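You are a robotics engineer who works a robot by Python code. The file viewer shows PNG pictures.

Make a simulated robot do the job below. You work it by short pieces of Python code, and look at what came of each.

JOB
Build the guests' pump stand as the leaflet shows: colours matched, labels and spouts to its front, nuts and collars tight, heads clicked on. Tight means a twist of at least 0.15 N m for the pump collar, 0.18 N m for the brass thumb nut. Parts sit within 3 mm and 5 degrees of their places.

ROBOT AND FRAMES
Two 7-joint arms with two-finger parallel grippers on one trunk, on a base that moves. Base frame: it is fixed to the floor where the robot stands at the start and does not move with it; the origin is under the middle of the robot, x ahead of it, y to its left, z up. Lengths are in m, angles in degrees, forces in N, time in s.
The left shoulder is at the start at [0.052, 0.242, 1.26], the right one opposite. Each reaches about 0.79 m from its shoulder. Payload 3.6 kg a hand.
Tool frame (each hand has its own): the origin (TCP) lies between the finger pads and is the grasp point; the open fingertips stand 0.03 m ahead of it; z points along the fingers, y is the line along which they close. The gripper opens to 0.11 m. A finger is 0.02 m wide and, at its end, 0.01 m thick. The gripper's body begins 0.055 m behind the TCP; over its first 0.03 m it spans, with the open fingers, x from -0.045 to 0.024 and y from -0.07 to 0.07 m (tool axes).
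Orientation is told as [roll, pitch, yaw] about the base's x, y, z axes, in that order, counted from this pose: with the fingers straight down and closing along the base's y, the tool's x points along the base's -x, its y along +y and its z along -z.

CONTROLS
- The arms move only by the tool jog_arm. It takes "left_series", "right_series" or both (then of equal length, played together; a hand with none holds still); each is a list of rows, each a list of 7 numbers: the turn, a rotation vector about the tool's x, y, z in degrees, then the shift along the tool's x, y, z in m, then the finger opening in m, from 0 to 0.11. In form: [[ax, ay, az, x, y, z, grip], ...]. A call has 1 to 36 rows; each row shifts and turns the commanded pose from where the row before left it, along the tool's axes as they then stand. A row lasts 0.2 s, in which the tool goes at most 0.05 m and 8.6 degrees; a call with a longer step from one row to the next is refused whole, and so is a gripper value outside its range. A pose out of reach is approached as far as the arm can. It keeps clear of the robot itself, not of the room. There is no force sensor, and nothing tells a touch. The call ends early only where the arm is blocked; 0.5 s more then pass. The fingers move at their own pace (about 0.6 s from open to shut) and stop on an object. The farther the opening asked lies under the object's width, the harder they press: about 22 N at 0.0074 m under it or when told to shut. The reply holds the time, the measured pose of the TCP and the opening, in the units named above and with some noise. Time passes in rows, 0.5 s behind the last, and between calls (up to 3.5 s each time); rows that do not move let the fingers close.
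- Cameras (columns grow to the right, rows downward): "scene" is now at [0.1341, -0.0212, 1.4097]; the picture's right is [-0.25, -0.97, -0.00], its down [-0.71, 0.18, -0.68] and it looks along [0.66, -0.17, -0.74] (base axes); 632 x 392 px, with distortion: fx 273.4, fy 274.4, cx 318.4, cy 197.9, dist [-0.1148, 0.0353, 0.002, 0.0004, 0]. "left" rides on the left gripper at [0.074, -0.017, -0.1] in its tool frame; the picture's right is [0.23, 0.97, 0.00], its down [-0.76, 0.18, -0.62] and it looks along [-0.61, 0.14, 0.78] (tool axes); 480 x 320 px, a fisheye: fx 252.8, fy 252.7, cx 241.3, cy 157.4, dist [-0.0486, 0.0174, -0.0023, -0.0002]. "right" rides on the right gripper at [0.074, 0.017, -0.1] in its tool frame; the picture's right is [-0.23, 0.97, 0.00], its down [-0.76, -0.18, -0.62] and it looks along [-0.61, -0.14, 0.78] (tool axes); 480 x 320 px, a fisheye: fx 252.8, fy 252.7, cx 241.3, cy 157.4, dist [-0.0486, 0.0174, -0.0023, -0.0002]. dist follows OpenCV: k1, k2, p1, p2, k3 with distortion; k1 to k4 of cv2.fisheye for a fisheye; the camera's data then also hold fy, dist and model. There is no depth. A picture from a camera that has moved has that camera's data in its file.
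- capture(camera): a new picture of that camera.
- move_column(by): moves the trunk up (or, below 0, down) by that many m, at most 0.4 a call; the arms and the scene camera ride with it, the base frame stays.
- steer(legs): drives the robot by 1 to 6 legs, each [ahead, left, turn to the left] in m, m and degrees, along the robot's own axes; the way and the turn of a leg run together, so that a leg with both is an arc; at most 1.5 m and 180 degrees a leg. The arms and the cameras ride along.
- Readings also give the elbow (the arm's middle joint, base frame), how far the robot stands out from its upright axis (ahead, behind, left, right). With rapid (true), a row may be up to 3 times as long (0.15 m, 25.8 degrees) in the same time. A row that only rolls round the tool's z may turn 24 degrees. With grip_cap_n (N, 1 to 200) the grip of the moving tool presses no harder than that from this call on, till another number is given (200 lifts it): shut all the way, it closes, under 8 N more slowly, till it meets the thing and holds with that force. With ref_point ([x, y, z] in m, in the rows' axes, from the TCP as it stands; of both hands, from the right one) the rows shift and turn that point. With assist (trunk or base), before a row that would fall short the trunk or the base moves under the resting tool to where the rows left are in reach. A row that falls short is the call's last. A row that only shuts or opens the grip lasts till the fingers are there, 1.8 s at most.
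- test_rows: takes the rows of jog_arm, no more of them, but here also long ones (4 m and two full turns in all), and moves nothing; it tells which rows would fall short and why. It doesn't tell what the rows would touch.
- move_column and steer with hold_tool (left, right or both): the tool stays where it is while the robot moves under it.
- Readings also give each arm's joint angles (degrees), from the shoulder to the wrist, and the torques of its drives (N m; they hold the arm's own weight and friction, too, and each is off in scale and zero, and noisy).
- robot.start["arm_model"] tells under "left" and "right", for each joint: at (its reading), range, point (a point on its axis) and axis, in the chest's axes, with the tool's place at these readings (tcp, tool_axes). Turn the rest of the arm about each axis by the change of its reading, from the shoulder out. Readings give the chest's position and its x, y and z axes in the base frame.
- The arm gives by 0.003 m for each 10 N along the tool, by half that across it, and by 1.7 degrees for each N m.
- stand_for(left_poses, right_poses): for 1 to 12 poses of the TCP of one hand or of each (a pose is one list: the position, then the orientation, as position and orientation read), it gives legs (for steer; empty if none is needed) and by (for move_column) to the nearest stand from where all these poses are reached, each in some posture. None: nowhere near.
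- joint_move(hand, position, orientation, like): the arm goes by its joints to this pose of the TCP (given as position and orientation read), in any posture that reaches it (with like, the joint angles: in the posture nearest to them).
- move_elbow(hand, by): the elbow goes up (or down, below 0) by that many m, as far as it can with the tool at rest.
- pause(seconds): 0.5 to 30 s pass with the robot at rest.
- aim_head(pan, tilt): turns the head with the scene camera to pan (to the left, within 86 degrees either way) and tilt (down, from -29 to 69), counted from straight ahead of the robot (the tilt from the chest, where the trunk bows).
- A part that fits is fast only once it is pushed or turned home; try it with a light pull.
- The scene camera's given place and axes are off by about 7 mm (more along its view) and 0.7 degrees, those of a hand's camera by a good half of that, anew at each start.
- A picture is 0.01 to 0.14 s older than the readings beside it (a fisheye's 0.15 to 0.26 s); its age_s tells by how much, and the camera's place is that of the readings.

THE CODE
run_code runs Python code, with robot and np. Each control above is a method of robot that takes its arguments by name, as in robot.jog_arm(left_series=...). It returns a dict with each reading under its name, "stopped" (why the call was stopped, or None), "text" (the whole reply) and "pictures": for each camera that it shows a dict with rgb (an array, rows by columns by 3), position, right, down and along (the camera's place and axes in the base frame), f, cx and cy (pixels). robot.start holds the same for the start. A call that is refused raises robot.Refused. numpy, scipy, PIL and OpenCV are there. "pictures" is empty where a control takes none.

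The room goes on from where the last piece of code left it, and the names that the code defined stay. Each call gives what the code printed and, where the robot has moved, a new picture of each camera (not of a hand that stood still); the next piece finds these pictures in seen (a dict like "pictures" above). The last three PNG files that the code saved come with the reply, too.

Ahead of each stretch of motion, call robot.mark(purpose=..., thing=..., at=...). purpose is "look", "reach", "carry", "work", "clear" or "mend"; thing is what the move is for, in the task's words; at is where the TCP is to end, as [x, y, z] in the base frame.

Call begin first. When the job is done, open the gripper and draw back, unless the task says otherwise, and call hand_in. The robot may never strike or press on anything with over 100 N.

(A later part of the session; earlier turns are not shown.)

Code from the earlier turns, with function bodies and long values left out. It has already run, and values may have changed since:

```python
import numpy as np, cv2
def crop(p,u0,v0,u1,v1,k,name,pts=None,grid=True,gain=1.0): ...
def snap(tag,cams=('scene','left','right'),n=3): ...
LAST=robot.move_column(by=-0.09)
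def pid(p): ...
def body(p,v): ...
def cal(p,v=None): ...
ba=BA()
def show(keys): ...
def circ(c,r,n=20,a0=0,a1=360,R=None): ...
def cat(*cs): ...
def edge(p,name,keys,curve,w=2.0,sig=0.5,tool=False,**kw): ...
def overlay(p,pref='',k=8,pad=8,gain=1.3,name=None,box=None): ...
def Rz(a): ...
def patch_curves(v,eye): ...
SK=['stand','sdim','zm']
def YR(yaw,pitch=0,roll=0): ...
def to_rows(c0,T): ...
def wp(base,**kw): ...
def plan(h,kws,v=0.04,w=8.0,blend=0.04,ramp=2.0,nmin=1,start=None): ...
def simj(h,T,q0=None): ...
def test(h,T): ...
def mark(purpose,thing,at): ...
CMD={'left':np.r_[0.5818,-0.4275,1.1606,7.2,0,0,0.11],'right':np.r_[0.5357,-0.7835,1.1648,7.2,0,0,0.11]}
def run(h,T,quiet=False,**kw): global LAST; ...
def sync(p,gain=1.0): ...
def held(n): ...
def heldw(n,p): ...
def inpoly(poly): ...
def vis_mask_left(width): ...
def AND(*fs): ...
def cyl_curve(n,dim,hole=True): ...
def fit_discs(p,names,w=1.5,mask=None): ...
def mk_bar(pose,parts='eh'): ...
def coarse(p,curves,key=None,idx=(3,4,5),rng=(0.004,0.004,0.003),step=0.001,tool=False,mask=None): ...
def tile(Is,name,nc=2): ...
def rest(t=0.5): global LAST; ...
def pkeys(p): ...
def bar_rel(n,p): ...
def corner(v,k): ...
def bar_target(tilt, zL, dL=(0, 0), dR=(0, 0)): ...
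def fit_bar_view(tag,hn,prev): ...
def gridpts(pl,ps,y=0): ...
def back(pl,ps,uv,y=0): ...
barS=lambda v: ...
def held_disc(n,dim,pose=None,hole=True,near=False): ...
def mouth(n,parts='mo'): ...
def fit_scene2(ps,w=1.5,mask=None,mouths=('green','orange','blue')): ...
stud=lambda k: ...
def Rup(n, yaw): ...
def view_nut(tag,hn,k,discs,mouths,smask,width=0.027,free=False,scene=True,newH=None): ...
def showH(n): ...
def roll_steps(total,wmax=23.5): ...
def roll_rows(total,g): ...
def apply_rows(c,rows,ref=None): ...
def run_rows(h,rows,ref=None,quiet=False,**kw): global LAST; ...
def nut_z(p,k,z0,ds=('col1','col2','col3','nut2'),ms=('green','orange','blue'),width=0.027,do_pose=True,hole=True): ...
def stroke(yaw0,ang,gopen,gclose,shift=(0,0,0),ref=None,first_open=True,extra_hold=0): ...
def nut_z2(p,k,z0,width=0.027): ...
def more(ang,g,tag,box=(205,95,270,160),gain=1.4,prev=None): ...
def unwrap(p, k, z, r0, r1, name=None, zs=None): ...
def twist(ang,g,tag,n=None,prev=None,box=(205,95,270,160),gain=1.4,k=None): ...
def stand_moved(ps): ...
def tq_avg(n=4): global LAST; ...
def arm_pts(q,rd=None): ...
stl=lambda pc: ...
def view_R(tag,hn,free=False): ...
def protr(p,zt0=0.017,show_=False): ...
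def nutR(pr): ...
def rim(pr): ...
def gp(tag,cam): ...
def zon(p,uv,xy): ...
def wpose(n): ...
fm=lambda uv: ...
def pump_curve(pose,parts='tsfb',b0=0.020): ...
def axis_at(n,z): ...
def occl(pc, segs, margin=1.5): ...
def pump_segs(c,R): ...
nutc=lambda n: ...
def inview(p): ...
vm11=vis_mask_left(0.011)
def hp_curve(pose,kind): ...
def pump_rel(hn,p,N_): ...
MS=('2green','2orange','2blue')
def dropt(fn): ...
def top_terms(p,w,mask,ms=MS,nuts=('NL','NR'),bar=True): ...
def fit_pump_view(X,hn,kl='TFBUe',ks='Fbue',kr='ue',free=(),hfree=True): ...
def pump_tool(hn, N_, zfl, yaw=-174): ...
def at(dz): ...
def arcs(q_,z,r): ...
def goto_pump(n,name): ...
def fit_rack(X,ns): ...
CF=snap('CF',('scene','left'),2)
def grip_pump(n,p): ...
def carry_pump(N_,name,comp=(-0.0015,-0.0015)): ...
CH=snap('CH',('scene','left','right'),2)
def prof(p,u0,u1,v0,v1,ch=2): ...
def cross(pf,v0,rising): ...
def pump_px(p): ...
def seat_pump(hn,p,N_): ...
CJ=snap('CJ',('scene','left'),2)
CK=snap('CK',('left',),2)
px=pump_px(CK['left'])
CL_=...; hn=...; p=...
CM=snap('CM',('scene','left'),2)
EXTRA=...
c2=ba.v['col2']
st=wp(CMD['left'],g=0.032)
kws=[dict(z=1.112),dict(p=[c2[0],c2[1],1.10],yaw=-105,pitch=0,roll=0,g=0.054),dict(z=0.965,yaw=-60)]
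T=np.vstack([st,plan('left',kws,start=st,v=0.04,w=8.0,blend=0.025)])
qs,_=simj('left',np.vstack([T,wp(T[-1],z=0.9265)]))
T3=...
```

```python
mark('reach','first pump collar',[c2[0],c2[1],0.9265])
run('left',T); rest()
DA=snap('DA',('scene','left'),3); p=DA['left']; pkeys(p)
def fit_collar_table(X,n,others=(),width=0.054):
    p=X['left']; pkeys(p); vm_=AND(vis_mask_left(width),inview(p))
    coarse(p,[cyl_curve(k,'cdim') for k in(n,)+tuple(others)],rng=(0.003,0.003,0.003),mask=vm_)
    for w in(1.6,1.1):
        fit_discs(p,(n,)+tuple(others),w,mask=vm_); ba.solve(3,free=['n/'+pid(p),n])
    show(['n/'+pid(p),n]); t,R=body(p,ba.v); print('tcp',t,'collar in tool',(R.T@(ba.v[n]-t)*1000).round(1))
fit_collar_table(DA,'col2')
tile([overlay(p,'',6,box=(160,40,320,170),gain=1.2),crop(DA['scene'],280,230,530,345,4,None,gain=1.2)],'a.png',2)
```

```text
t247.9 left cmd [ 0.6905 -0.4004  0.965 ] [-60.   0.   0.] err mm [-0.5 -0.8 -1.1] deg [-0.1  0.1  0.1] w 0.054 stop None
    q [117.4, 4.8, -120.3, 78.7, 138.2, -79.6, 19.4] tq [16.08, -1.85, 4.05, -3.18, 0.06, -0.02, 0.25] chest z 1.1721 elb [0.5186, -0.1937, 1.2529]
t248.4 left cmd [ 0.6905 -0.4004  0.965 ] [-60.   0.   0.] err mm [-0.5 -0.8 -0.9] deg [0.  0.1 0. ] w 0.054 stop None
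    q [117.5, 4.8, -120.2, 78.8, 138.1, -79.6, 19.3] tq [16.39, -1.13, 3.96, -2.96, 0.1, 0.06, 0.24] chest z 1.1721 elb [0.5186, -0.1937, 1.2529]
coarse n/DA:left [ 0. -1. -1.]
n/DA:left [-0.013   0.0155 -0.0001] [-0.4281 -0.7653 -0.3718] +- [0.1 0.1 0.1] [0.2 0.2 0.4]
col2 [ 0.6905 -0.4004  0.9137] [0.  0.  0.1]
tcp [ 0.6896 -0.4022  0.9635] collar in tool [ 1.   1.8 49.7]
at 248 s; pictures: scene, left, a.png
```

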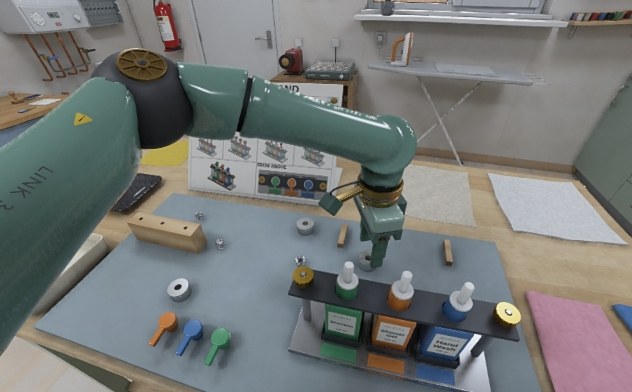

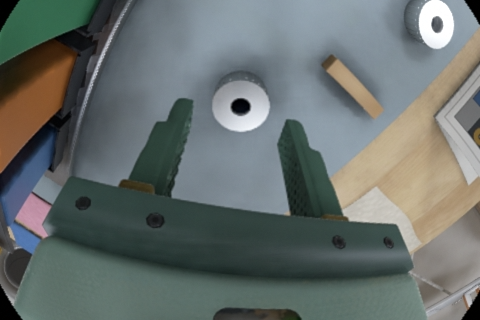

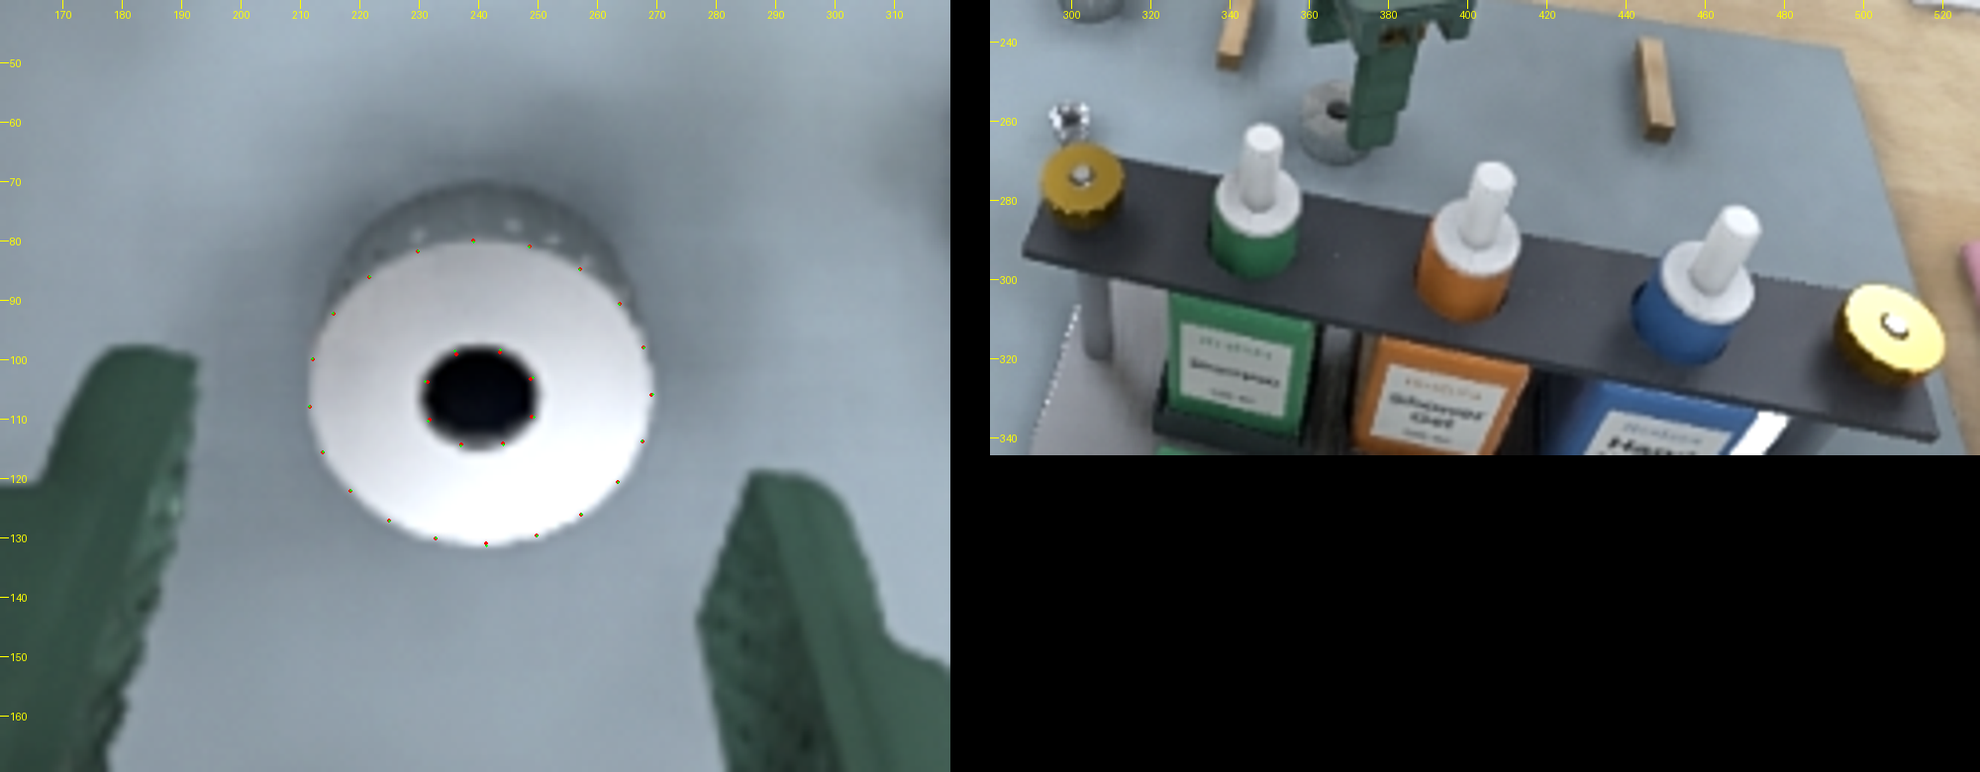

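```python
def grip_collar(n,p,yaw):
    sync(p); c_=ba.v[n]
    T=plan('left',[dict(p=[c_[0],c_[1],0.945],yaw=yaw,pitch=0,roll=0),dict(z=0.9268,g=0.050)],v=0.016,blend=0.008)
    T=np.vstack([T,wp(T[-1],g=0.029)]); run('left',T)
grip_collar('col2',p,-60)
DB=snap('DB',('scene','left'),2)
for n,m in(('PG','2green'),('PO','2orange'),('PB','2blue')): ba.add(n,np.r_[0,0,0,ba.v['N'+m],1.0628],np.r_[np.radians([1,1,0.01]),0.001,0.001,0.001],reset=True)
use=[(DA['scene'],('PG','PO','PB')),(DB['scene'],('PG','PO','PB')),(CJ['scene'],('PO','PB')),(CF['scene'],('PB',)),(CL_['left'],('PO','PB')),(CH['left'],('PB',))]
fr=['PG','PO','PB']+['n/'+pid(q_) for q_,_ in use]
for q_,_ in use: pkeys(q_)
for w in(1.6,1.2):
    for q_,ns_ in use:
        for n in ns_: edge(q_,n,[n,'udim'],pump_curve(wpose(n),'tsf'),w,mask=inview(q_),minc=6)
        if q_['cam']=='scene':
            top_terms(q_,w,occl(cal(q_),EXTRA),ms=()); edge(q_,'patch',SK+['patch'],patch_curves,w,chroma=True,mask=inview(q_))
    ba.solve(3,free=fr)
show(fr); print([ba.v['N'+m] for m in MS])
tile([crop(DB['left'],180,70,300,190,6,None,gain=1.1),overlay(DA['scene'],'P',6,gain=1.1),overlay(CL_['left'],'P',7,gain=1.1)],'a.png',2)
```

```text
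sync mm [-0.9 -1.8 -1.5] deg(y,p,r) [ 0.05  0.08 -0.16]
t250.2 left cmd [ 0.6905 -0.4004  0.9268] [-60.   0.   0.] err mm [-0.7  0.2 -0.6] deg [-0.  -0.1  0. ] w 0.0371 stop None
    q [113.3, 4.5, -121.5, 78.4, 132.9, -75.9, 19.2] tq [16.33, -2.18, 3.96, -2.54, 0.07, 0.05, 0.25] chest z 1.1721 elb [0.5242, -0.1893, 1.2296]
PG [ 0.0015  0.0212 -0.      0.5475 -0.3944  1.0634] [6.1 8.2 0.2 0.6 0.2 0.7]
PO [-0.0018  0.014  -0.      0.5572 -0.4631  1.0616] [4.2 4.9 0.2 0.1 0.1 0.1]
PB [ 0.003   0.0111 -0.      0.563  -0.5337  1.0616] [3.5 3.8 0.2 0.1 0.1 0.1]
n/DA:scene [-0.0301  0.0223 -0.0232] [0.6661 0.1641 0.7163] +- [0.05 0.06 0.05] [0.4 0.4 0.3]
n/DB:scene [-0.0223  0.0324 -0.0246] [0.7426 0.1516 0.6561] +- [0.05 0.06 0.05] [0.4 0.4 0.3]
n/CJ:scene [-0.019   0.0349 -0.0261] [0.5535 0.139  0.905 ] +- [0.05 0.06 0.05] [0.4 0.4 0.3]
n/CF:scene [-0.0112  0.0322 -0.0111] [ 0.7066 -0.016   0.7747] +- [0.05 0.06 0.05] [0.4 0.5 0.3]
n/CL:left [ 0.058  -0.079  -0.0737] [ 0.7193 -0.8678  0.4798] +- [0.06 0.09 0.04] [0.2 0.1 0.2]
n/CH:left [ 0.0442 -0.0507  0.0366] [ 1.2612 -0.5681  0.2452] +- [0.06 0.09 0.04] [0.2 0.1 0.1]
[array([ 0.5486, -0.3934]), array([ 0.5566, -0.4625]), array([ 0.5631, -0.5331])]
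at 250 s; pictures: scene, left, a.png
```

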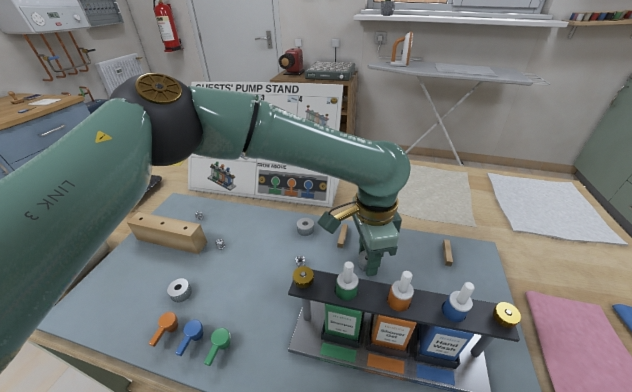

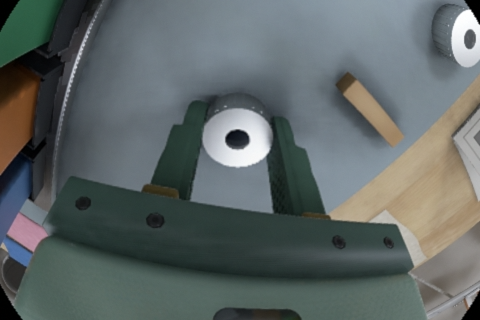

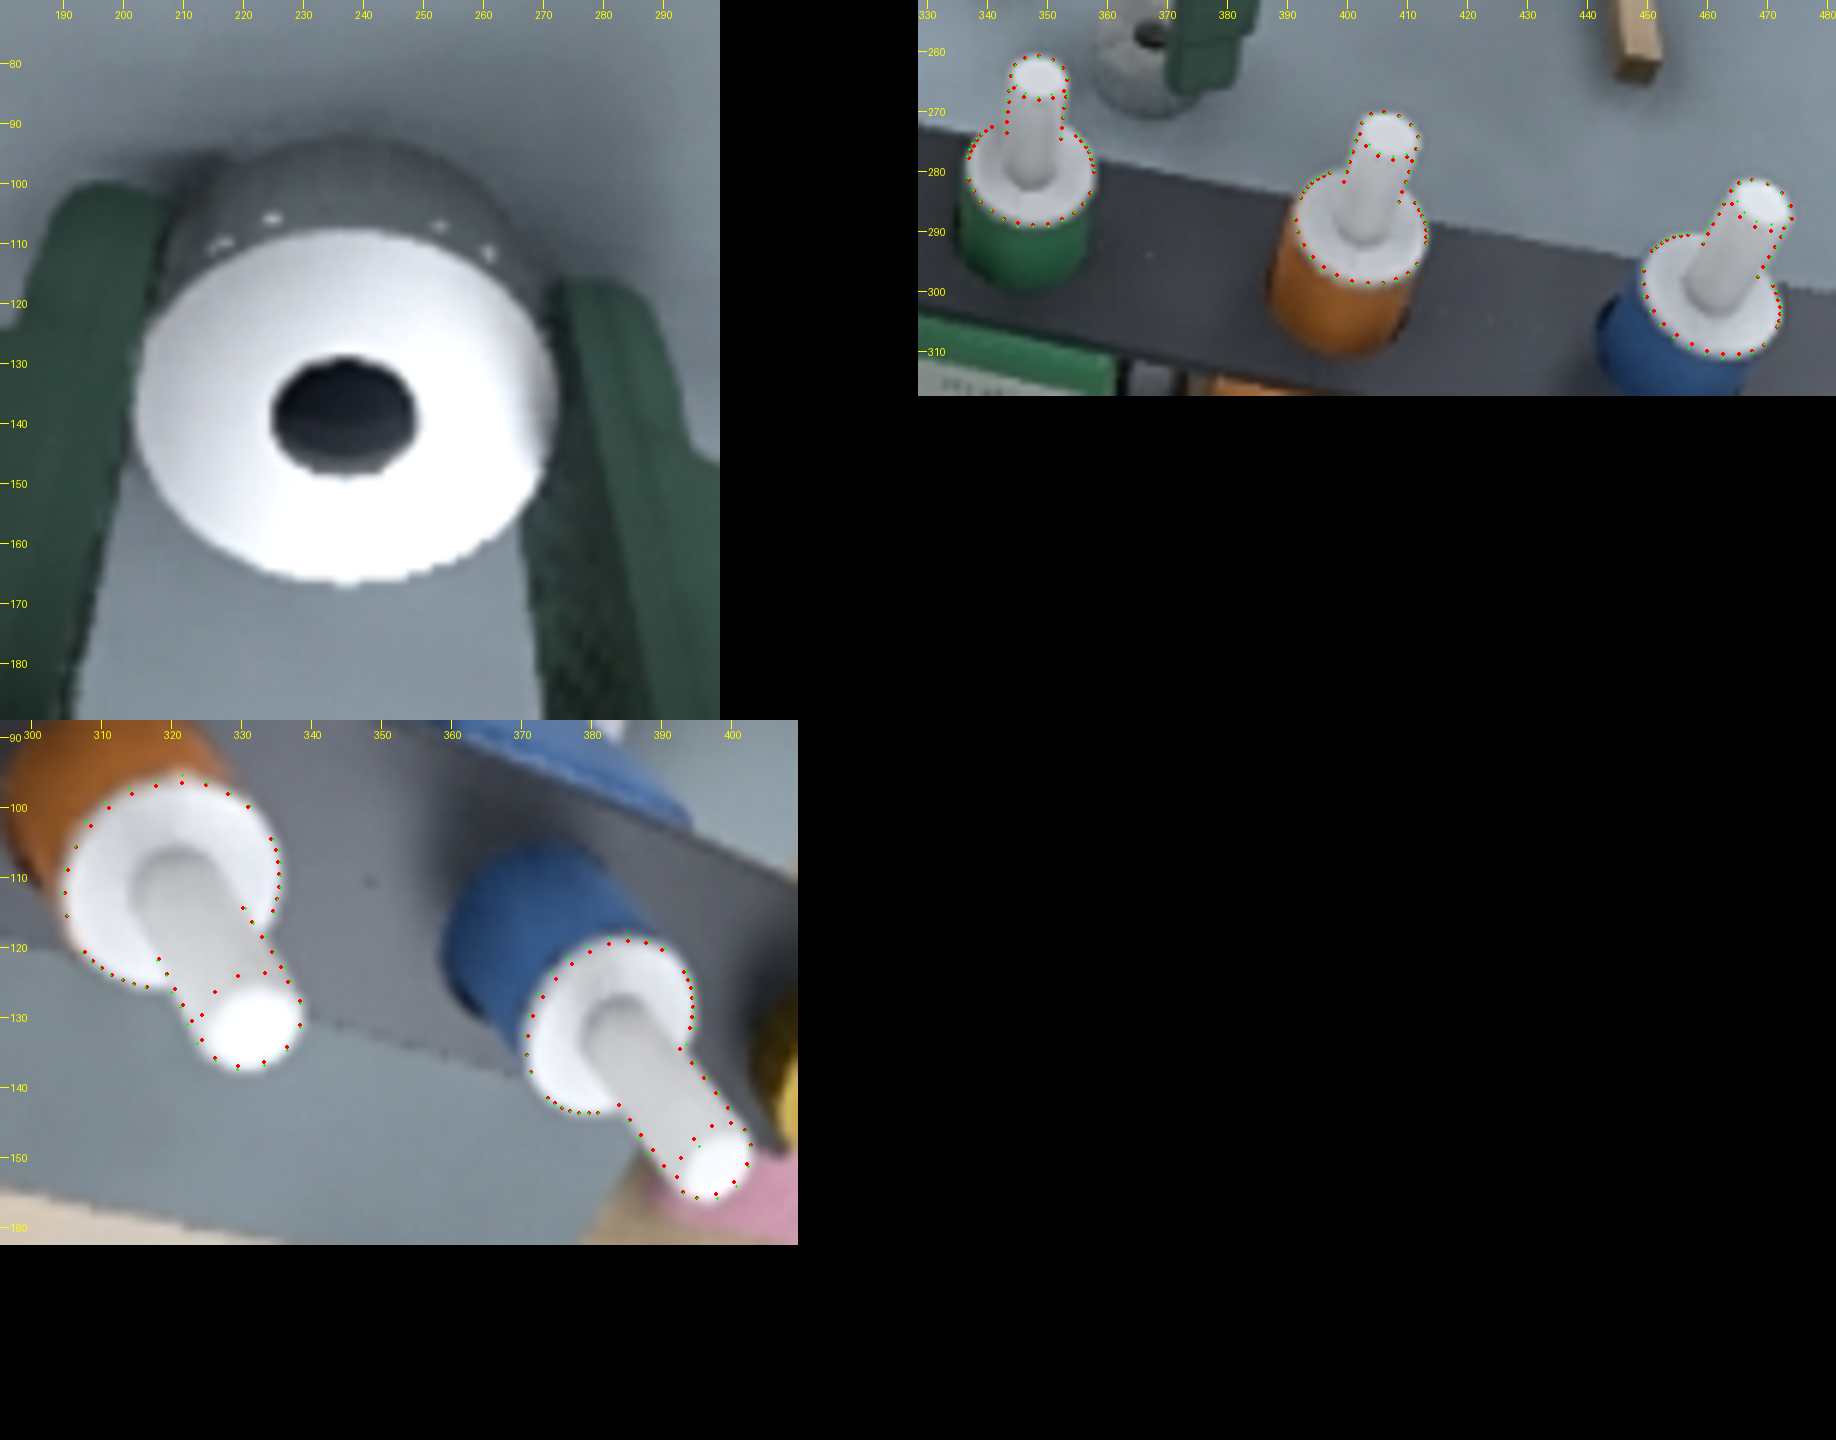

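```python
ba.v['PG'][:]=np.r_[0,0,0,0.5489,-0.3941,1.0616]
def carry_collar(P_,name,yaw_mid,yaw=66):
    kws=[dict(z=1.106,yaw=yaw_mid),dict(p=[P_[0],P_[1],1.110],yaw=yaw-3),dict(z=1.101,yaw=yaw)]
    T=plan('left',kws,v=0.04,w=8.3,blend=0.02)
    print(len(T),test('left',T)); mark('carry',name,[P_[0],P_[1],1.055]); return T
T=carry_collar(ba.v['PB'][3:],'first pump collar',-15); print(T.round(3))
run('left',T); rest()
DC=snap('DC',('scene','left','right'),3)
tile([crop(DC['left'],140,0,340,200,5,None,gain=1.2),crop(DC['scene'],420,220,530,335,8,None,gain=1.3),crop(DC['right'],390,40,480,150,8,None,gain=1.3)],'a.png',2)
```

```text
18 every row is in reach
[[  0.691  -0.4     0.935 -58.031   0.      0.      0.029]
 [  0.691  -0.4     0.958 -52.125   0.      0.      0.029]
 [  0.691  -0.4     0.99  -44.25    0.      0.      0.029]
 [  0.691  -0.4     1.021 -36.375   0.      0.      0.029]
 [  0.691  -0.4     1.052 -28.5     0.      0.      0.029]
 [  0.691  -0.4     1.084 -20.625   0.      0.      0.029]
 [  0.686  -0.406   1.103 -12.75    0.      0.      0.029]
 [  0.674  -0.418   1.107  -4.875   0.      0.      0.029]
 [  0.661  -0.431   1.107   3.      0.      0.      0.029]
 [  0.648  -0.445   1.107  10.875   0.      0.      0.029]
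 [  0.635  -0.458   1.108  18.75    0.      0.      0.029]
 [  0.622  -0.472   1.108  26.625   0.      0.      0.029]
 [  0.61   -0.485   1.109  34.5     0.      0.      0.029]
 [  0.597  -0.498   1.109  42.375   0.      0.      0.029]
 [  0.584  -0.512   1.109  50.25    0.      0.      0.029]
 [  0.571  -0.525   1.109  58.125   0.      0.      0.029]
 [  0.563  -0.534   1.107  64.031   0.      0.      0.029]
 [  0.563  -0.534   1.101  66.      0.      0.      0.029]]
t254.3 left cmd [ 0.563  -0.5337  1.101 ] [66.  0.  0.] err mm [ 0.2 -0.7  0. ] deg [-0.1 -0.1  0. ] w 0.0375 stop None
    q [141.7, -8.7, -111.2, 87.7, 160.3, -83.3, 162.5] tq [10.91, 2.53, 2.69, -4.87, 0.02, 0.12, 0.3] chest z 1.1722 elb [0.4589, -0.2722, 1.367]
t254.8 left cmd [ 0.563  -0.5337  1.101 ] [66.  0.  0.] err mm [ 0.1 -0.7 -0.1] deg [-0.1  0.  -0.3] w 0.0375 stop None
    q [141.7, -8.7, -111.2, 87.7, 160.3, -83.3, 162.4] tq [11.4, 3.08, 2.76, -4.66, 0.09, 0.01, 0.27] chest z 1.1722 elb [0.4589, -0.2722, 1.367]
at 255 s; pictures: scene, left, a.png
```

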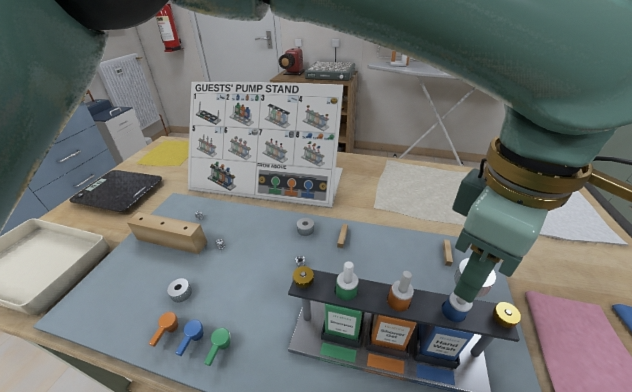

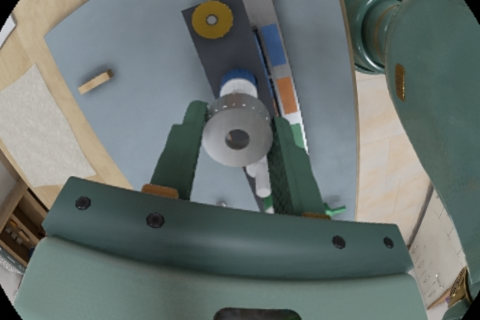

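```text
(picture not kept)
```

```python
print(ba.v['cdim'])
ba.add('cdim2',[ba.v['cdim'][0],ba.v['cdim'][1],0.020],np.array([0.0001,0.0004,0.0005]),reset=True)
def hcol_curve(pose,bottom=True):
    def f(v,eye):
        c,R=pose(v); r,rh,hh=v['cdim2']; e=R.T@(eye-c); az=np.degrees(np.arctan2(e[1],e[0]))
        o=[circ(c,r,32,R=R),circ(c,rh,12,R=R)]
        if bottom: o.append(circ(c-R[:,2]*hh,r,8,az-50,az+50,R=R))
        return cat(*o)
    return f
def finger_segs(p,width):
    t,Rt=body(p,ba.v); o=[]
    for sg_ in(1,-1):
        for x_ in(-0.006,0,0.006):
            o.append((t+Rt@[x_,sg_*(width/2+0.005),0.027],t+Rt@[x_,sg_*(width/2+0.005),0.0],0.006))
            o.append((t+Rt@[x_,sg_*(width/2+0.008),0.0],t+Rt@[x_,sg_*(width/2+0.008),-0.055],0.009))
    for x_ in(-0.03,-0.01,0.01):
        o.append((t+Rt@[x_,-0.055,-0.07],t+Rt@[x_,0.055,-0.07],0.018)); o.append((t+Rt@[x_,-0.055,-0.1],t+Rt@[x_,0.055,-0.1],0.018))
    return o
PUMPS={'PG':'2green','PO':'2orange','PB':'2blue'}; BARE=['PG','PO','PB']
def stand_terms(q_,w,mask,pumps=None):
    mk_=AND(mask,inview(q_))
    top_terms(q_,w,AND(mk_,occl(cal(q_),EXTRA)),ms=())
    edge(q_,'patch',SK+['patch'],patch_curves,w,chroma=True,mask=AND(mk_,occl(cal(q_),EXTRA)))
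    for n in (BARE if pumps is None else pumps): edge(q_,n,[n,'udim'],pump_curve(wpose(n),'tsf'),w,mask=mk_,minc=8)
def fit_collar_view(X,hn,hfree=True,width=0.0375,free=(),do_coarse=True,others=True,pumps=None):
    p=X['left']; qs_=[X[k] for k in('scene','right') if k in X and others]
    for q_ in [p]+qs_: pkeys(q_)
    vm_=vis_mask_left(width)
    fr=['n/'+pid(q_) for q_ in [p]+qs_]+([hn] if hfree else [])+list(free)
    if do_coarse:
        if hfree: coarse(p,[hcol_curve(held(hn))],key=hn,idx=(3,4,5),rng=(0.002,0.001,0.003),step=0.0005,tool=True)
        c,R=heldw(hn,p)(ba.v); sg=[(c-R[:,2]*0.006,c-R[:,2]*0.012,0.021)]
        coarse(p,[nutc('NL'),nutc('NR'),mk_bar(barS,'e'),patch_curves],rng=(0.002,0.002,0.002),mask=AND(vm_,inview(p),occl(cal(p),sg)))
    for w in(1.6,1.2):
        c,R=heldw(hn,p)(ba.v); sg=[(c-R[:,2]*0.006,c-R[:,2]*0.012,0.021)]
        edge(p,'hc',[hn,'cdim2'],hcol_curve(held(hn)),w,tool=True,minc=8)
        stand_terms(p,w,AND(vm_,occl(cal(p),sg)),pumps)
        for q_ in qs_:
            fs=finger_segs(p,width); fmk=occl(cal(q_),fs,0.8)
            if q_['cam']=='right': fmk=AND(fmk,inpoly([(340,5),(478,5),(478,130),(340,130)]))
            edge(q_,'hc',[hn,'cdim2']+pkeys(p),hcol_curve(heldw(hn,p)),w,mask=AND(fmk,inview(q_)),minc=8)
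            stand_terms(q_,w,AND(fmk,occl(cal(q_),sg)),pumps)
        ba.solve(3,free=fr)
    show([k for k in fr if k!=hn]); showH(hn)
def col_rel(hn,p,n):
    c,R=heldw(hn,p)(ba.v); print('collar top - stem top mm',((c-ba.v[n][3:])*1000).round(2),'vs neck',((c[:2]-ba.v['N'+PUMPS[n]])*1000).round(2),'tilt',np.degrees(R[:2,2]).round(2),'top z',round(c[2],4))
hn='H/col2'; ba.add(hn,[0,0,0,0,0,0.0125],np.r_[np.radians([0.5,0.7,0.01]),0.002,0.0007,0.002],reset=True)
fit_collar_view(DC,hn,free=('cdim2','PB','PO')); p=DC['left']; col_rel(hn,p,'PB')
tile([overlay(p,'',5,box=(140,0,340,200),gain=1.2),overlay(DC['scene'],'',8,box=(420,220,530,335),gain=1.2),overlay(DC['right'],'',8,box=(380,10,480,130),gain=1.2)],'a.png',2)
```

```text
[0.0191 0.0062]
coarse H/col2 [-0.5  0.   0.5]
coarse n/DC:left [0. 0. 1.]
n/DC:left [-0.0651 -0.0377  0.0989] [-0.0426  0.1613  0.1839] +- [0.07 0.06 0.05] [0.1 0.1 0.2]
n/DC:scene [-0.0011  0.0945 -0.0288] [ 1.1065 -0.0004  0.9684] +- [0.05 0.05 0.05] [0.4 0.4 0.3]
n/DC:right [-0.0523  0.1214  0.0129] [ 0.3073 -0.1195  0.162 ] +- [0.07 0.08 0.07] [0.4 0.4 0.4]
cdim2 [0.019  0.0066 0.0197] [0.1 0.1 0.2]
PB [ 0.0017  0.0111 -0.      0.563  -0.5338  1.0615] [3.4 3.5 0.2 0.1 0.1 0.1]
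PO [-0.0034  0.0152 -0.      0.5572 -0.4631  1.0617] [3.6 4.1 0.2 0.1 0.1 0.1]
H/col2 deg [-0.   -0.05 -0.  ] mm [-0.13  0.1  12.37]
collar top - stem top mm [ 0.23  0.13 26.81] vs neck [ 0.1  -0.58] tilt [-0.07  0.12] top z 1.0883
at 255 s; pictures: a.png
```

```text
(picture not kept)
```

```python
def col_tool(hn,xy,ztop,yaw=66):
    ch=ba.v[hn][3:]; return np.r_[np.r_[xy,ztop]-YR(yaw,0,0)@ch,yaw,0,0,CMD['left'][6]]
sync(p)
xyB=0.5*(ba.v['PB'][3:5]+ba.v['N2blue'])
run('left',np.array([col_tool(hn,xyB,z) for z in(1.083,1.074,1.066,1.060,1.055)]))
e0=LAST['left_position'][2]-CMD['left'][2]; tq0=LAST['left_joint torques'][0]
if e0<0.002:
    run('left',np.array([col_tool(hn,xyB,z) for z in(1.051,1.047,1.043)]))
rest()
DD=snap('DD',('scene','left','right'),2); p=DD['left']
fit_collar_view(DD,hn,hfree=False,pumps=['PG','PO']); col_rel(hn,p,'PB')
tile([overlay(p,'',5,box=(140,0,340,200),gain=1.2),overlay(DD['right'],'',8,box=(380,10,480,130),gain=1.2)],'a.png',2)
```

```text
sync mm [ 0.2 -0.  -0.4] deg(y,p,r) [-0.06  0.13 -0.1 ]
t256.1 left cmd [ 0.5631 -0.5336  1.0674] [66.  0.  0.] err mm [-2.2 -1.2  0.9] deg [-0.1  0.  -0.3] w 0.0375 stop None
    q [139.0, -9.5, -113.1, 90.1, 155.5, -78.2, 162.6] tq [11.88, 2.47, 3.12, -4.3, 0.03, 0.1, 0.28] chest z 1.1722 elb [0.464, -0.2766, 1.3528]
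t257.1 left cmd [ 0.5631 -0.5336  1.0554] [66.  0.  0.] err mm [-0.7  0.8  0.9] deg [-0.1  0.  -0.3] w 0.0375 stop None
    q [137.9, -9.7, -113.9, 90.7, 153.9, -76.7, 162.6] tq [11.81, 2.98, 2.65, -3.7, 0.14, -0.25, 0.25] chest z 1.1722 elb [0.4725, -0.2764, 1.3491]
t257.6 left cmd [ 0.5631 -0.5336  1.0554] [66.  0.  0.] err mm [-0.7  0.8  0.9] deg [-0.1  0.  -0.3] w 0.0375 stop None
    q [137.9, -9.7, -113.9, 90.7, 153.9, -76.7, 162.6] tq [11.75, 2.77, 2.43, -4.04, 0.04, -0.18, 0.23] chest z 1.1722 elb [0.4729, -0.2754, 1.3488]
coarse n/DD:left [0. 0. 2.]
n/DD:left [ 0.0703 -0.0721  0.1704] [ 0.2941 -0.3649  0.7325] +- [0.07 0.06 0.06] [0.1 0.1 0.2]
n/DD:scene [-0.009   0.0594 -0.0299] [0.794  0.0155 0.9473] +- [0.05 0.06 0.05] [0.4 0.4 0.3]
n/DD:right [-0.0272  0.0495  0.0584] [-0.0282 -0.3217  0.5887] +- [0.07 0.08 0.07] [0.4 0.4 0.5]
H/col2 deg [-0.   -0.05 -0.  ] mm [-0.13  0.1  12.37]
collar top - stem top mm [  0.08   0.6  -16.77] vs neck [-0.06 -0.11] tilt [-0.1 -0. ] top z 1.0447
at 258 s; pictures: scene, left, a.png
```

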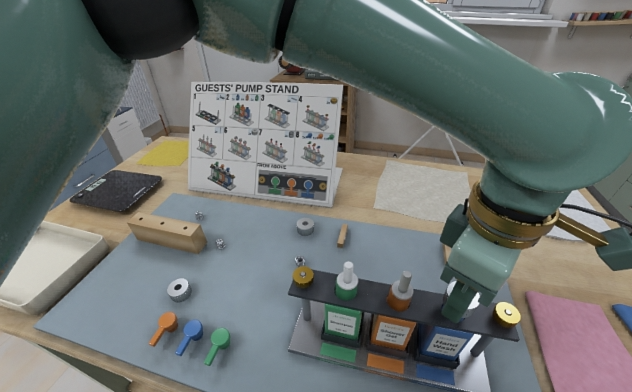

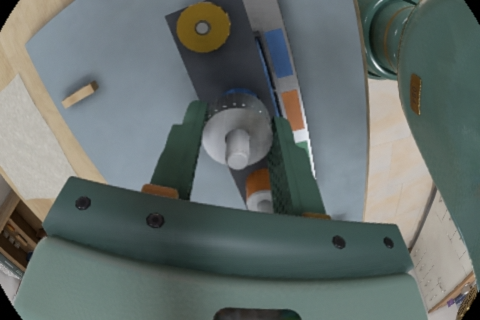

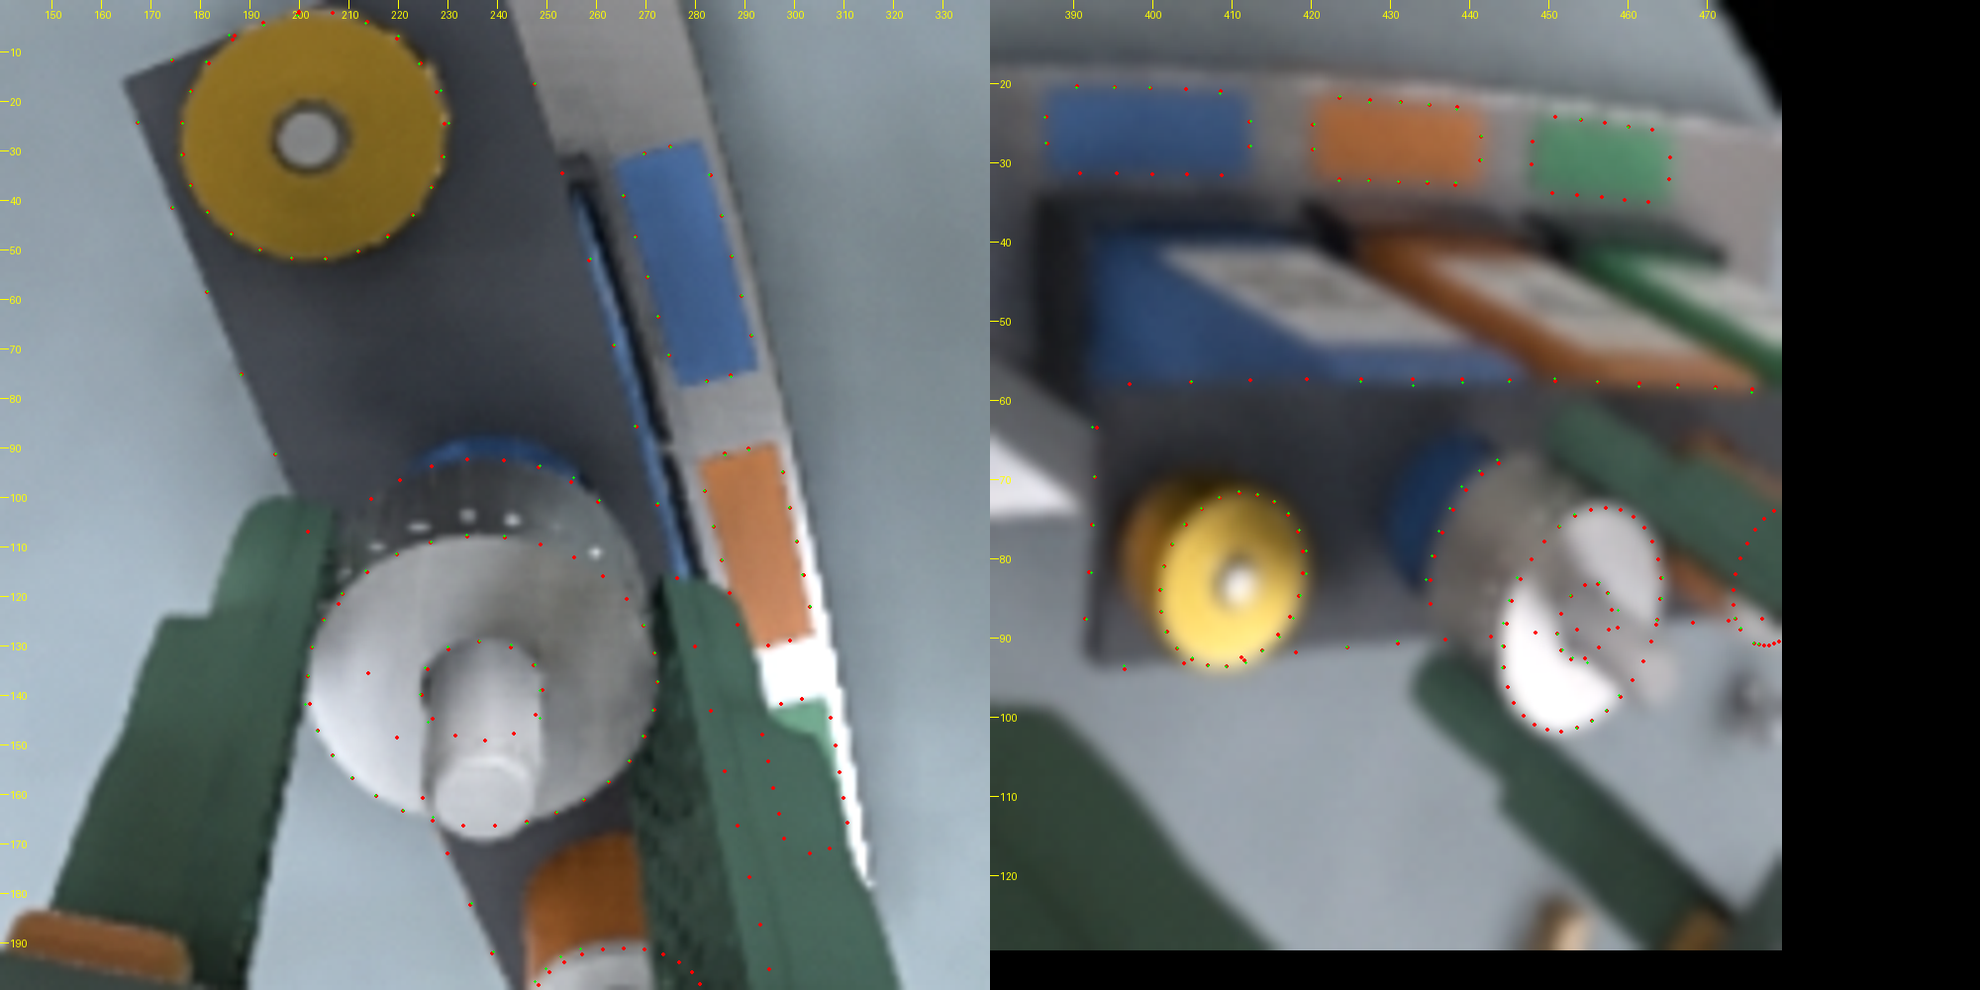

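```python
run('left',np.array([col_tool(hn,xyB,z) for z in(1.0413,1.040)])); rest()
DE=snap('DE',('left','right'),2); p=DE['left']
fit_collar_view(DE,hn,hfree=False,pumps=[]); col_rel(hn,p,'PB')
```

```text
t258.0 left cmd [ 0.5631 -0.5336  1.0524] [66.  0.  0.] err mm [-0.7  0.8  3.8] deg [-0.1  0.1 -0.3] w 0.0375 stop None
    q [137.8, -9.8, -113.9, 90.5, 154.0, -76.8, 162.5] tq [9.05, 0.7, 1.5, -3.8, -0.12, 0.1, 0.26] chest z 1.1735 elb [0.4722, -0.2784, 1.3524]
t258.5 left cmd [ 0.5631 -0.5336  1.0524] [66.  0.  0.] err mm [-0.7  0.8  3.8] deg [-0.1  0.1 -0.3] w 0.0375 stop None
    q [137.8, -9.8, -113.9, 90.5, 154.0, -76.8, 162.5] tq [10.02, 1.55, 1.57, -3.66, -0.12, 0.09, 0.25] chest z 1.1734 elb [0.4722, -0.2784, 1.3524]
coarse n/DE:left [0. 0. 2.]
n/DE:left [ 0.0012 -0.0078  0.0814] [ 0.551  -0.2696  0.1132] +- [0.07 0.07 0.06] [0.1 0.1 0.2]
n/DE:right [-0.08    0.0499  0.0589] [ 0.0746 -0.0656  0.3109] +- [0.07 0.08 0.07] [0.4 0.4 0.5]
H/col2 deg [-0.   -0.05 -0.  ] mm [-0.13  0.1  12.37]
collar top - stem top mm [  0.35   0.66 -17.47] vs neck [ 0.22 -0.04] tilt [0.02 0.03] top z 1.044
at 259 s; pictures: scene
```

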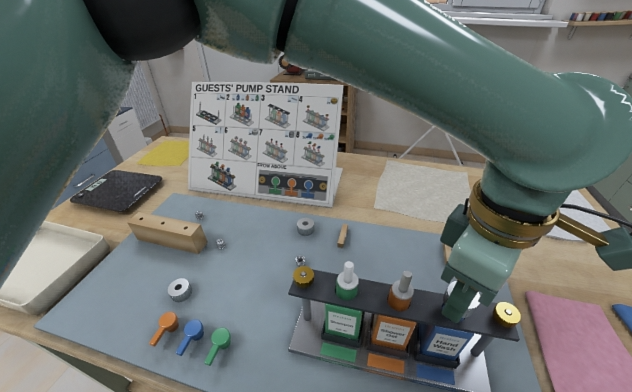

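```python
rows=roll_rows(345,0.029)
r=robot.test_rows(left_series=rows); print(r['text'])
mark('work','first pump collar',[xyB[0],xyB[1],1.048])
run_rows('left',rows); rest()
DF=snap('DF',('scene','left','right'),2); p=DF['left']
fit_collar_view(DF,hn,hfree=False,pumps=['PG']); col_rel(hn,p,'PB')
tile([overlay(p,'',5,box=(140,0,340,200),gain=1.2),overlay(DF['right'],'',8,box=(380,10,480,130),gain=1.2)],'a.png',2)
```

```text
every row is in reach
t262.1 left cmd [ 0.5631 -0.5336  1.0524] [-279.    0.    0.] err mm [-0.8  0.2  1. ] deg [ 0.   0.  -0.2] w 0.0375 stop None
    q [95.2, -7.6, -72.2, 90.7, 139.1, -139.0, -136.1] tq [13.11, -4.67, 4.41, 0.85, 0.4, 0.33, 0.19] chest z 1.171 elb [0.5322, -0.2581, 1.1545]
t262.6 left cmd [ 0.5631 -0.5336  1.0524] [-279.    0.    0.] err mm [-0.8  0.2  1. ] deg [ 0.   0.  -0.3] w 0.0375 stop None
    q [95.2, -7.6, -72.2, 90.7, 139.1, -139.0, -136.1] tq [12.51, -4.78, 4.57, 0.5, 0.42, 0.45, 0.31] chest z 1.171 elb [0.5322, -0.2581, 1.1545]
coarse n/DF:left [ 1. -1.  1.]
n/DF:left [ 0.0588 -0.0138  0.0215] [ 0.7634 -0.6973 -0.0307] +- [0.07 0.07 0.07] [0.1 0.1 0.2]
n/DF:scene [ 0.0091  0.0497 -0.0447] [ 0.7331 -0.0214  1.0301] +- [0.05 0.06 0.05] [0.4 0.4 0.3]
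n/DF:right [-0.0754  0.0353  0.0325] [ 0.0314 -0.0774  0.2297] +- [0.07 0.08 0.07] [0.4 0.4 0.5]
H/col2 deg [-0.   -0.05 -0.  ] mm [-0.13  0.1  12.37]
collar top - stem top mm [  0.22   0.72 -20.41] vs neck [0.09 0.01] tilt [-0.07 -0.14] top z 1.041
at 263 s; pictures: scene, left, a.png
```

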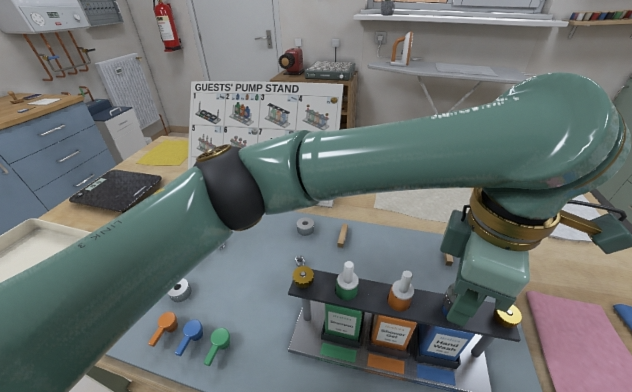

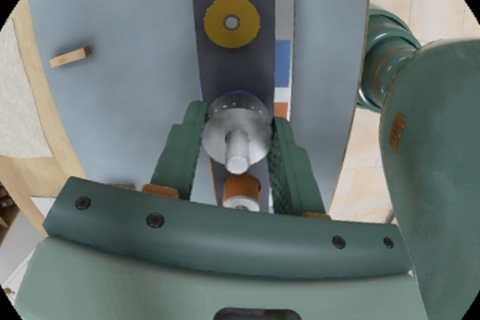

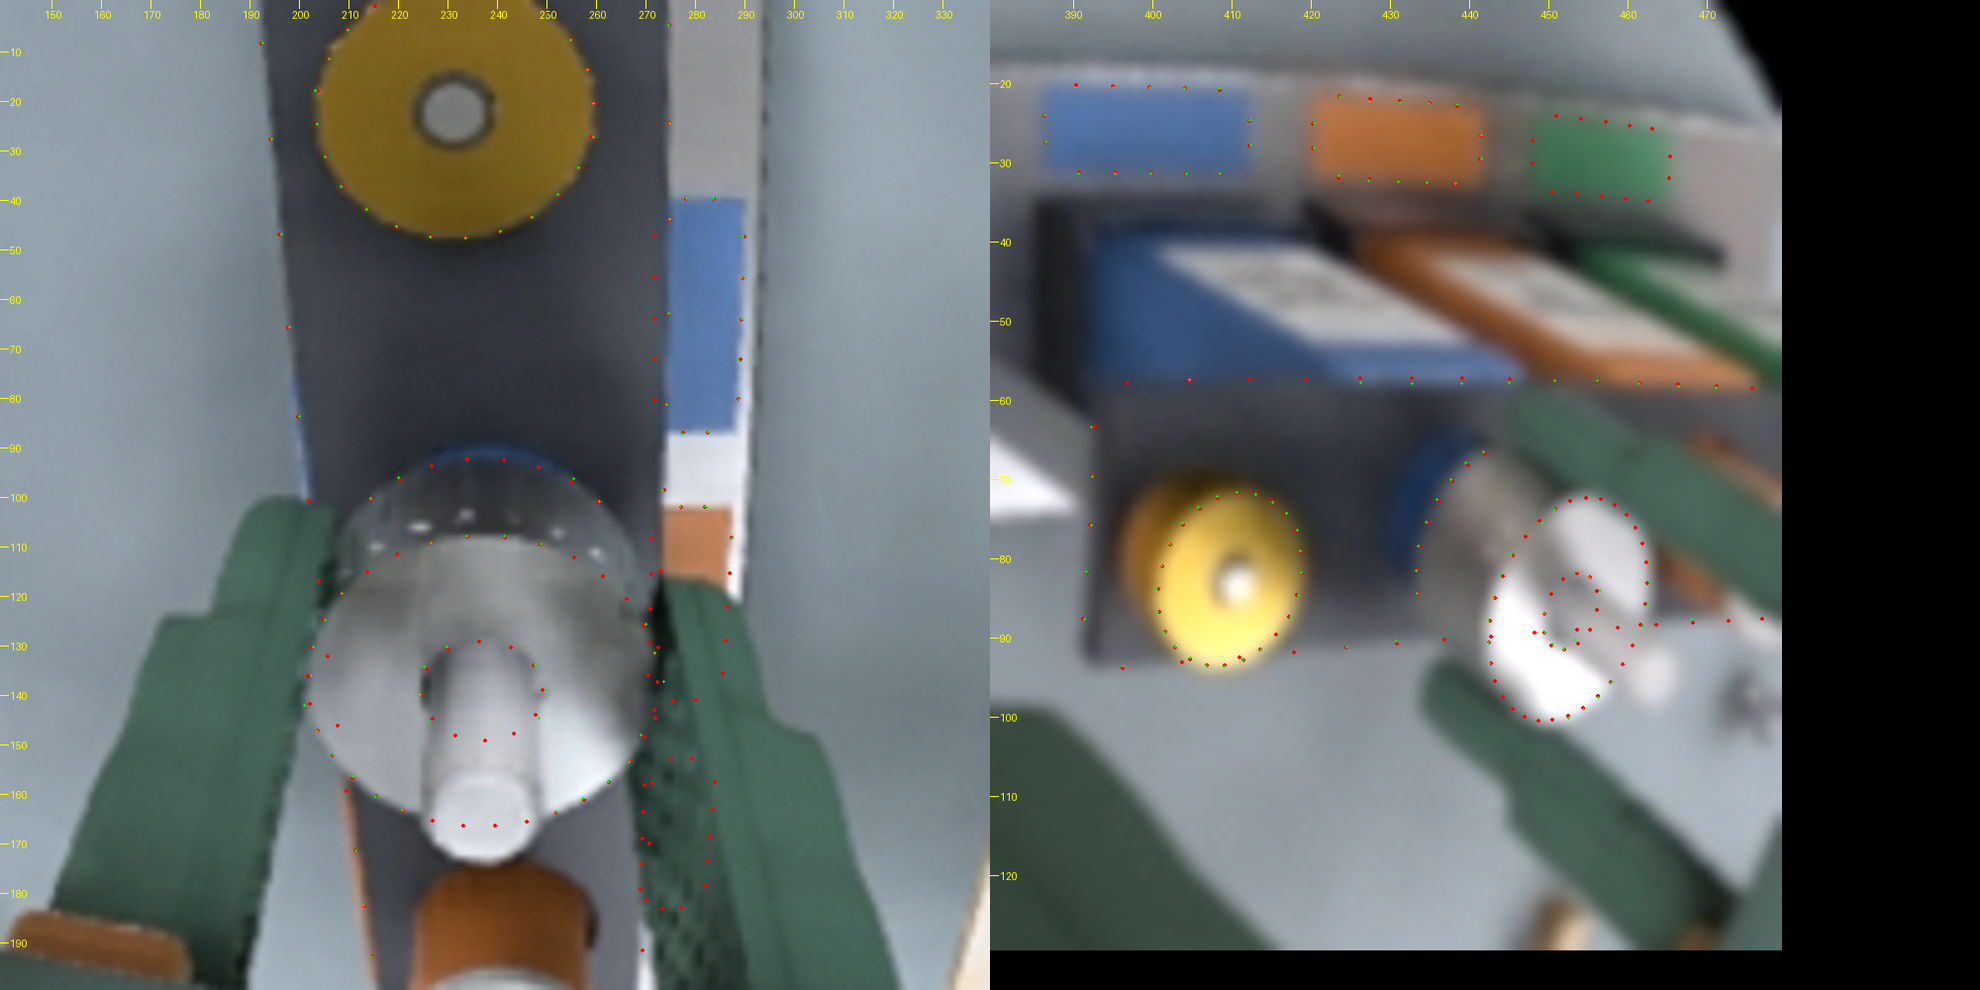

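```python
def roll2(total,g,sh0=(0,0,0),sh1=(0,0,0)):
    s_=np.sign(total); a=abs(total)
    if a<=17: return [[0,0,float(total/2),*map(float,sh0),g],[0,0,float(total/2),*map(float,sh1),g]]
    n=int(np.ceil((a-17)/23.6)); m=(a-17)/n
    return [[0,0,float(s_*8.5),*map(float,sh0),g]]+[[0,0,float(s_*m),0,0,0,g]]*n+[[0,0,float(s_*8.5),*map(float,sh1),g]]
def cstroke(yaw0,ang,gclose=0.029,gopen=0.048,shift=(0,0,0),pitch=0.003):
    c=CMD['left']; sh=YR(*c[3:6]).T@np.array(shift,float); dz=pitch*ang/360
    rows=[[0,0,0,0,0,0,gopen]]+roll2(c[3]-yaw0,gopen,sh)+[[0,0,0,0,0,0,gclose]]+roll2(ang,gclose,(0,0,dz/2),(0,0,dz/2))
    run_rows('left',rows); rest()
cstroke(66,345,shift=(0,0,0.0006))
DG=snap('DG',('left','right'),2); p=DG['left']
hn2='H/col2b'; ba.add(hn2,ba.v[hn].copy(),np.r_[np.radians([0.5,0.7,0.01]),0.002,0.0007,0.002],reset=True)
fit_collar_view(DG,hn2,pumps=[]); col_rel(hn2,p,'PB')
tile([overlay(p,'',5,box=(140,0,340,200),gain=1.2),overlay(DG['right'],'',8,box=(380,10,480,130),gain=1.2)],'a.png',2)
```

```text
t270.7 left cmd [ 0.5631 -0.5336  1.0501] [-279.    0.    0.] err mm [0.4 2.7 1. ] deg [ 0.   0.1 -0.4] w 0.0364 stop None
    q [94.4, -7.4, -72.4, 90.7, 138.2, -138.6, -136.9] tq [13.93, -4.01, 4.9, 0.01, -0.29, -0.05, 0.29] chest z 1.1737 elb [0.5335, -0.2588, 1.1537]
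t271.2 left cmd [ 0.5631 -0.5336  1.0501] [-279.    0.    0.] err mm [0.4 2.7 1. ] deg [ 0.1  0.1 -0.3] w 0.0364 stop None
    q [94.4, -7.4, -72.5, 90.8, 138.2, -138.5, -136.8] tq [13.54, -3.32, 4.59, 0.2, -0.18, -0.02, 0.33] chest z 1.1736 elb [0.5335, -0.2588, 1.1537]
coarse H/col2b [0.5 0.  0.5]
coarse n/DG:left [ 0. -2.  1.]
n/DG:left [-0.0049  0.0134 -0.004 ] [-0.4648 -1.6689  0.2544] +- [0.07 0.07 0.07] [0.1 0.1 0.3]
n/DG:right [-0.0714  0.0308  0.0472] [-0.0278 -0.0331  0.0946] +- [0.07 0.08 0.07] [0.4 0.4 0.5]
H/col2b deg [-0.   -0.39  0.  ] mm [ 0.33  0.17 12.93]
collar top - stem top mm [  0.13   0.85 -23.3 ] vs neck [0.   0.14] tilt [-0.   -0.42] top z 1.0382
at 271 s; pictures: scene, a.png
```

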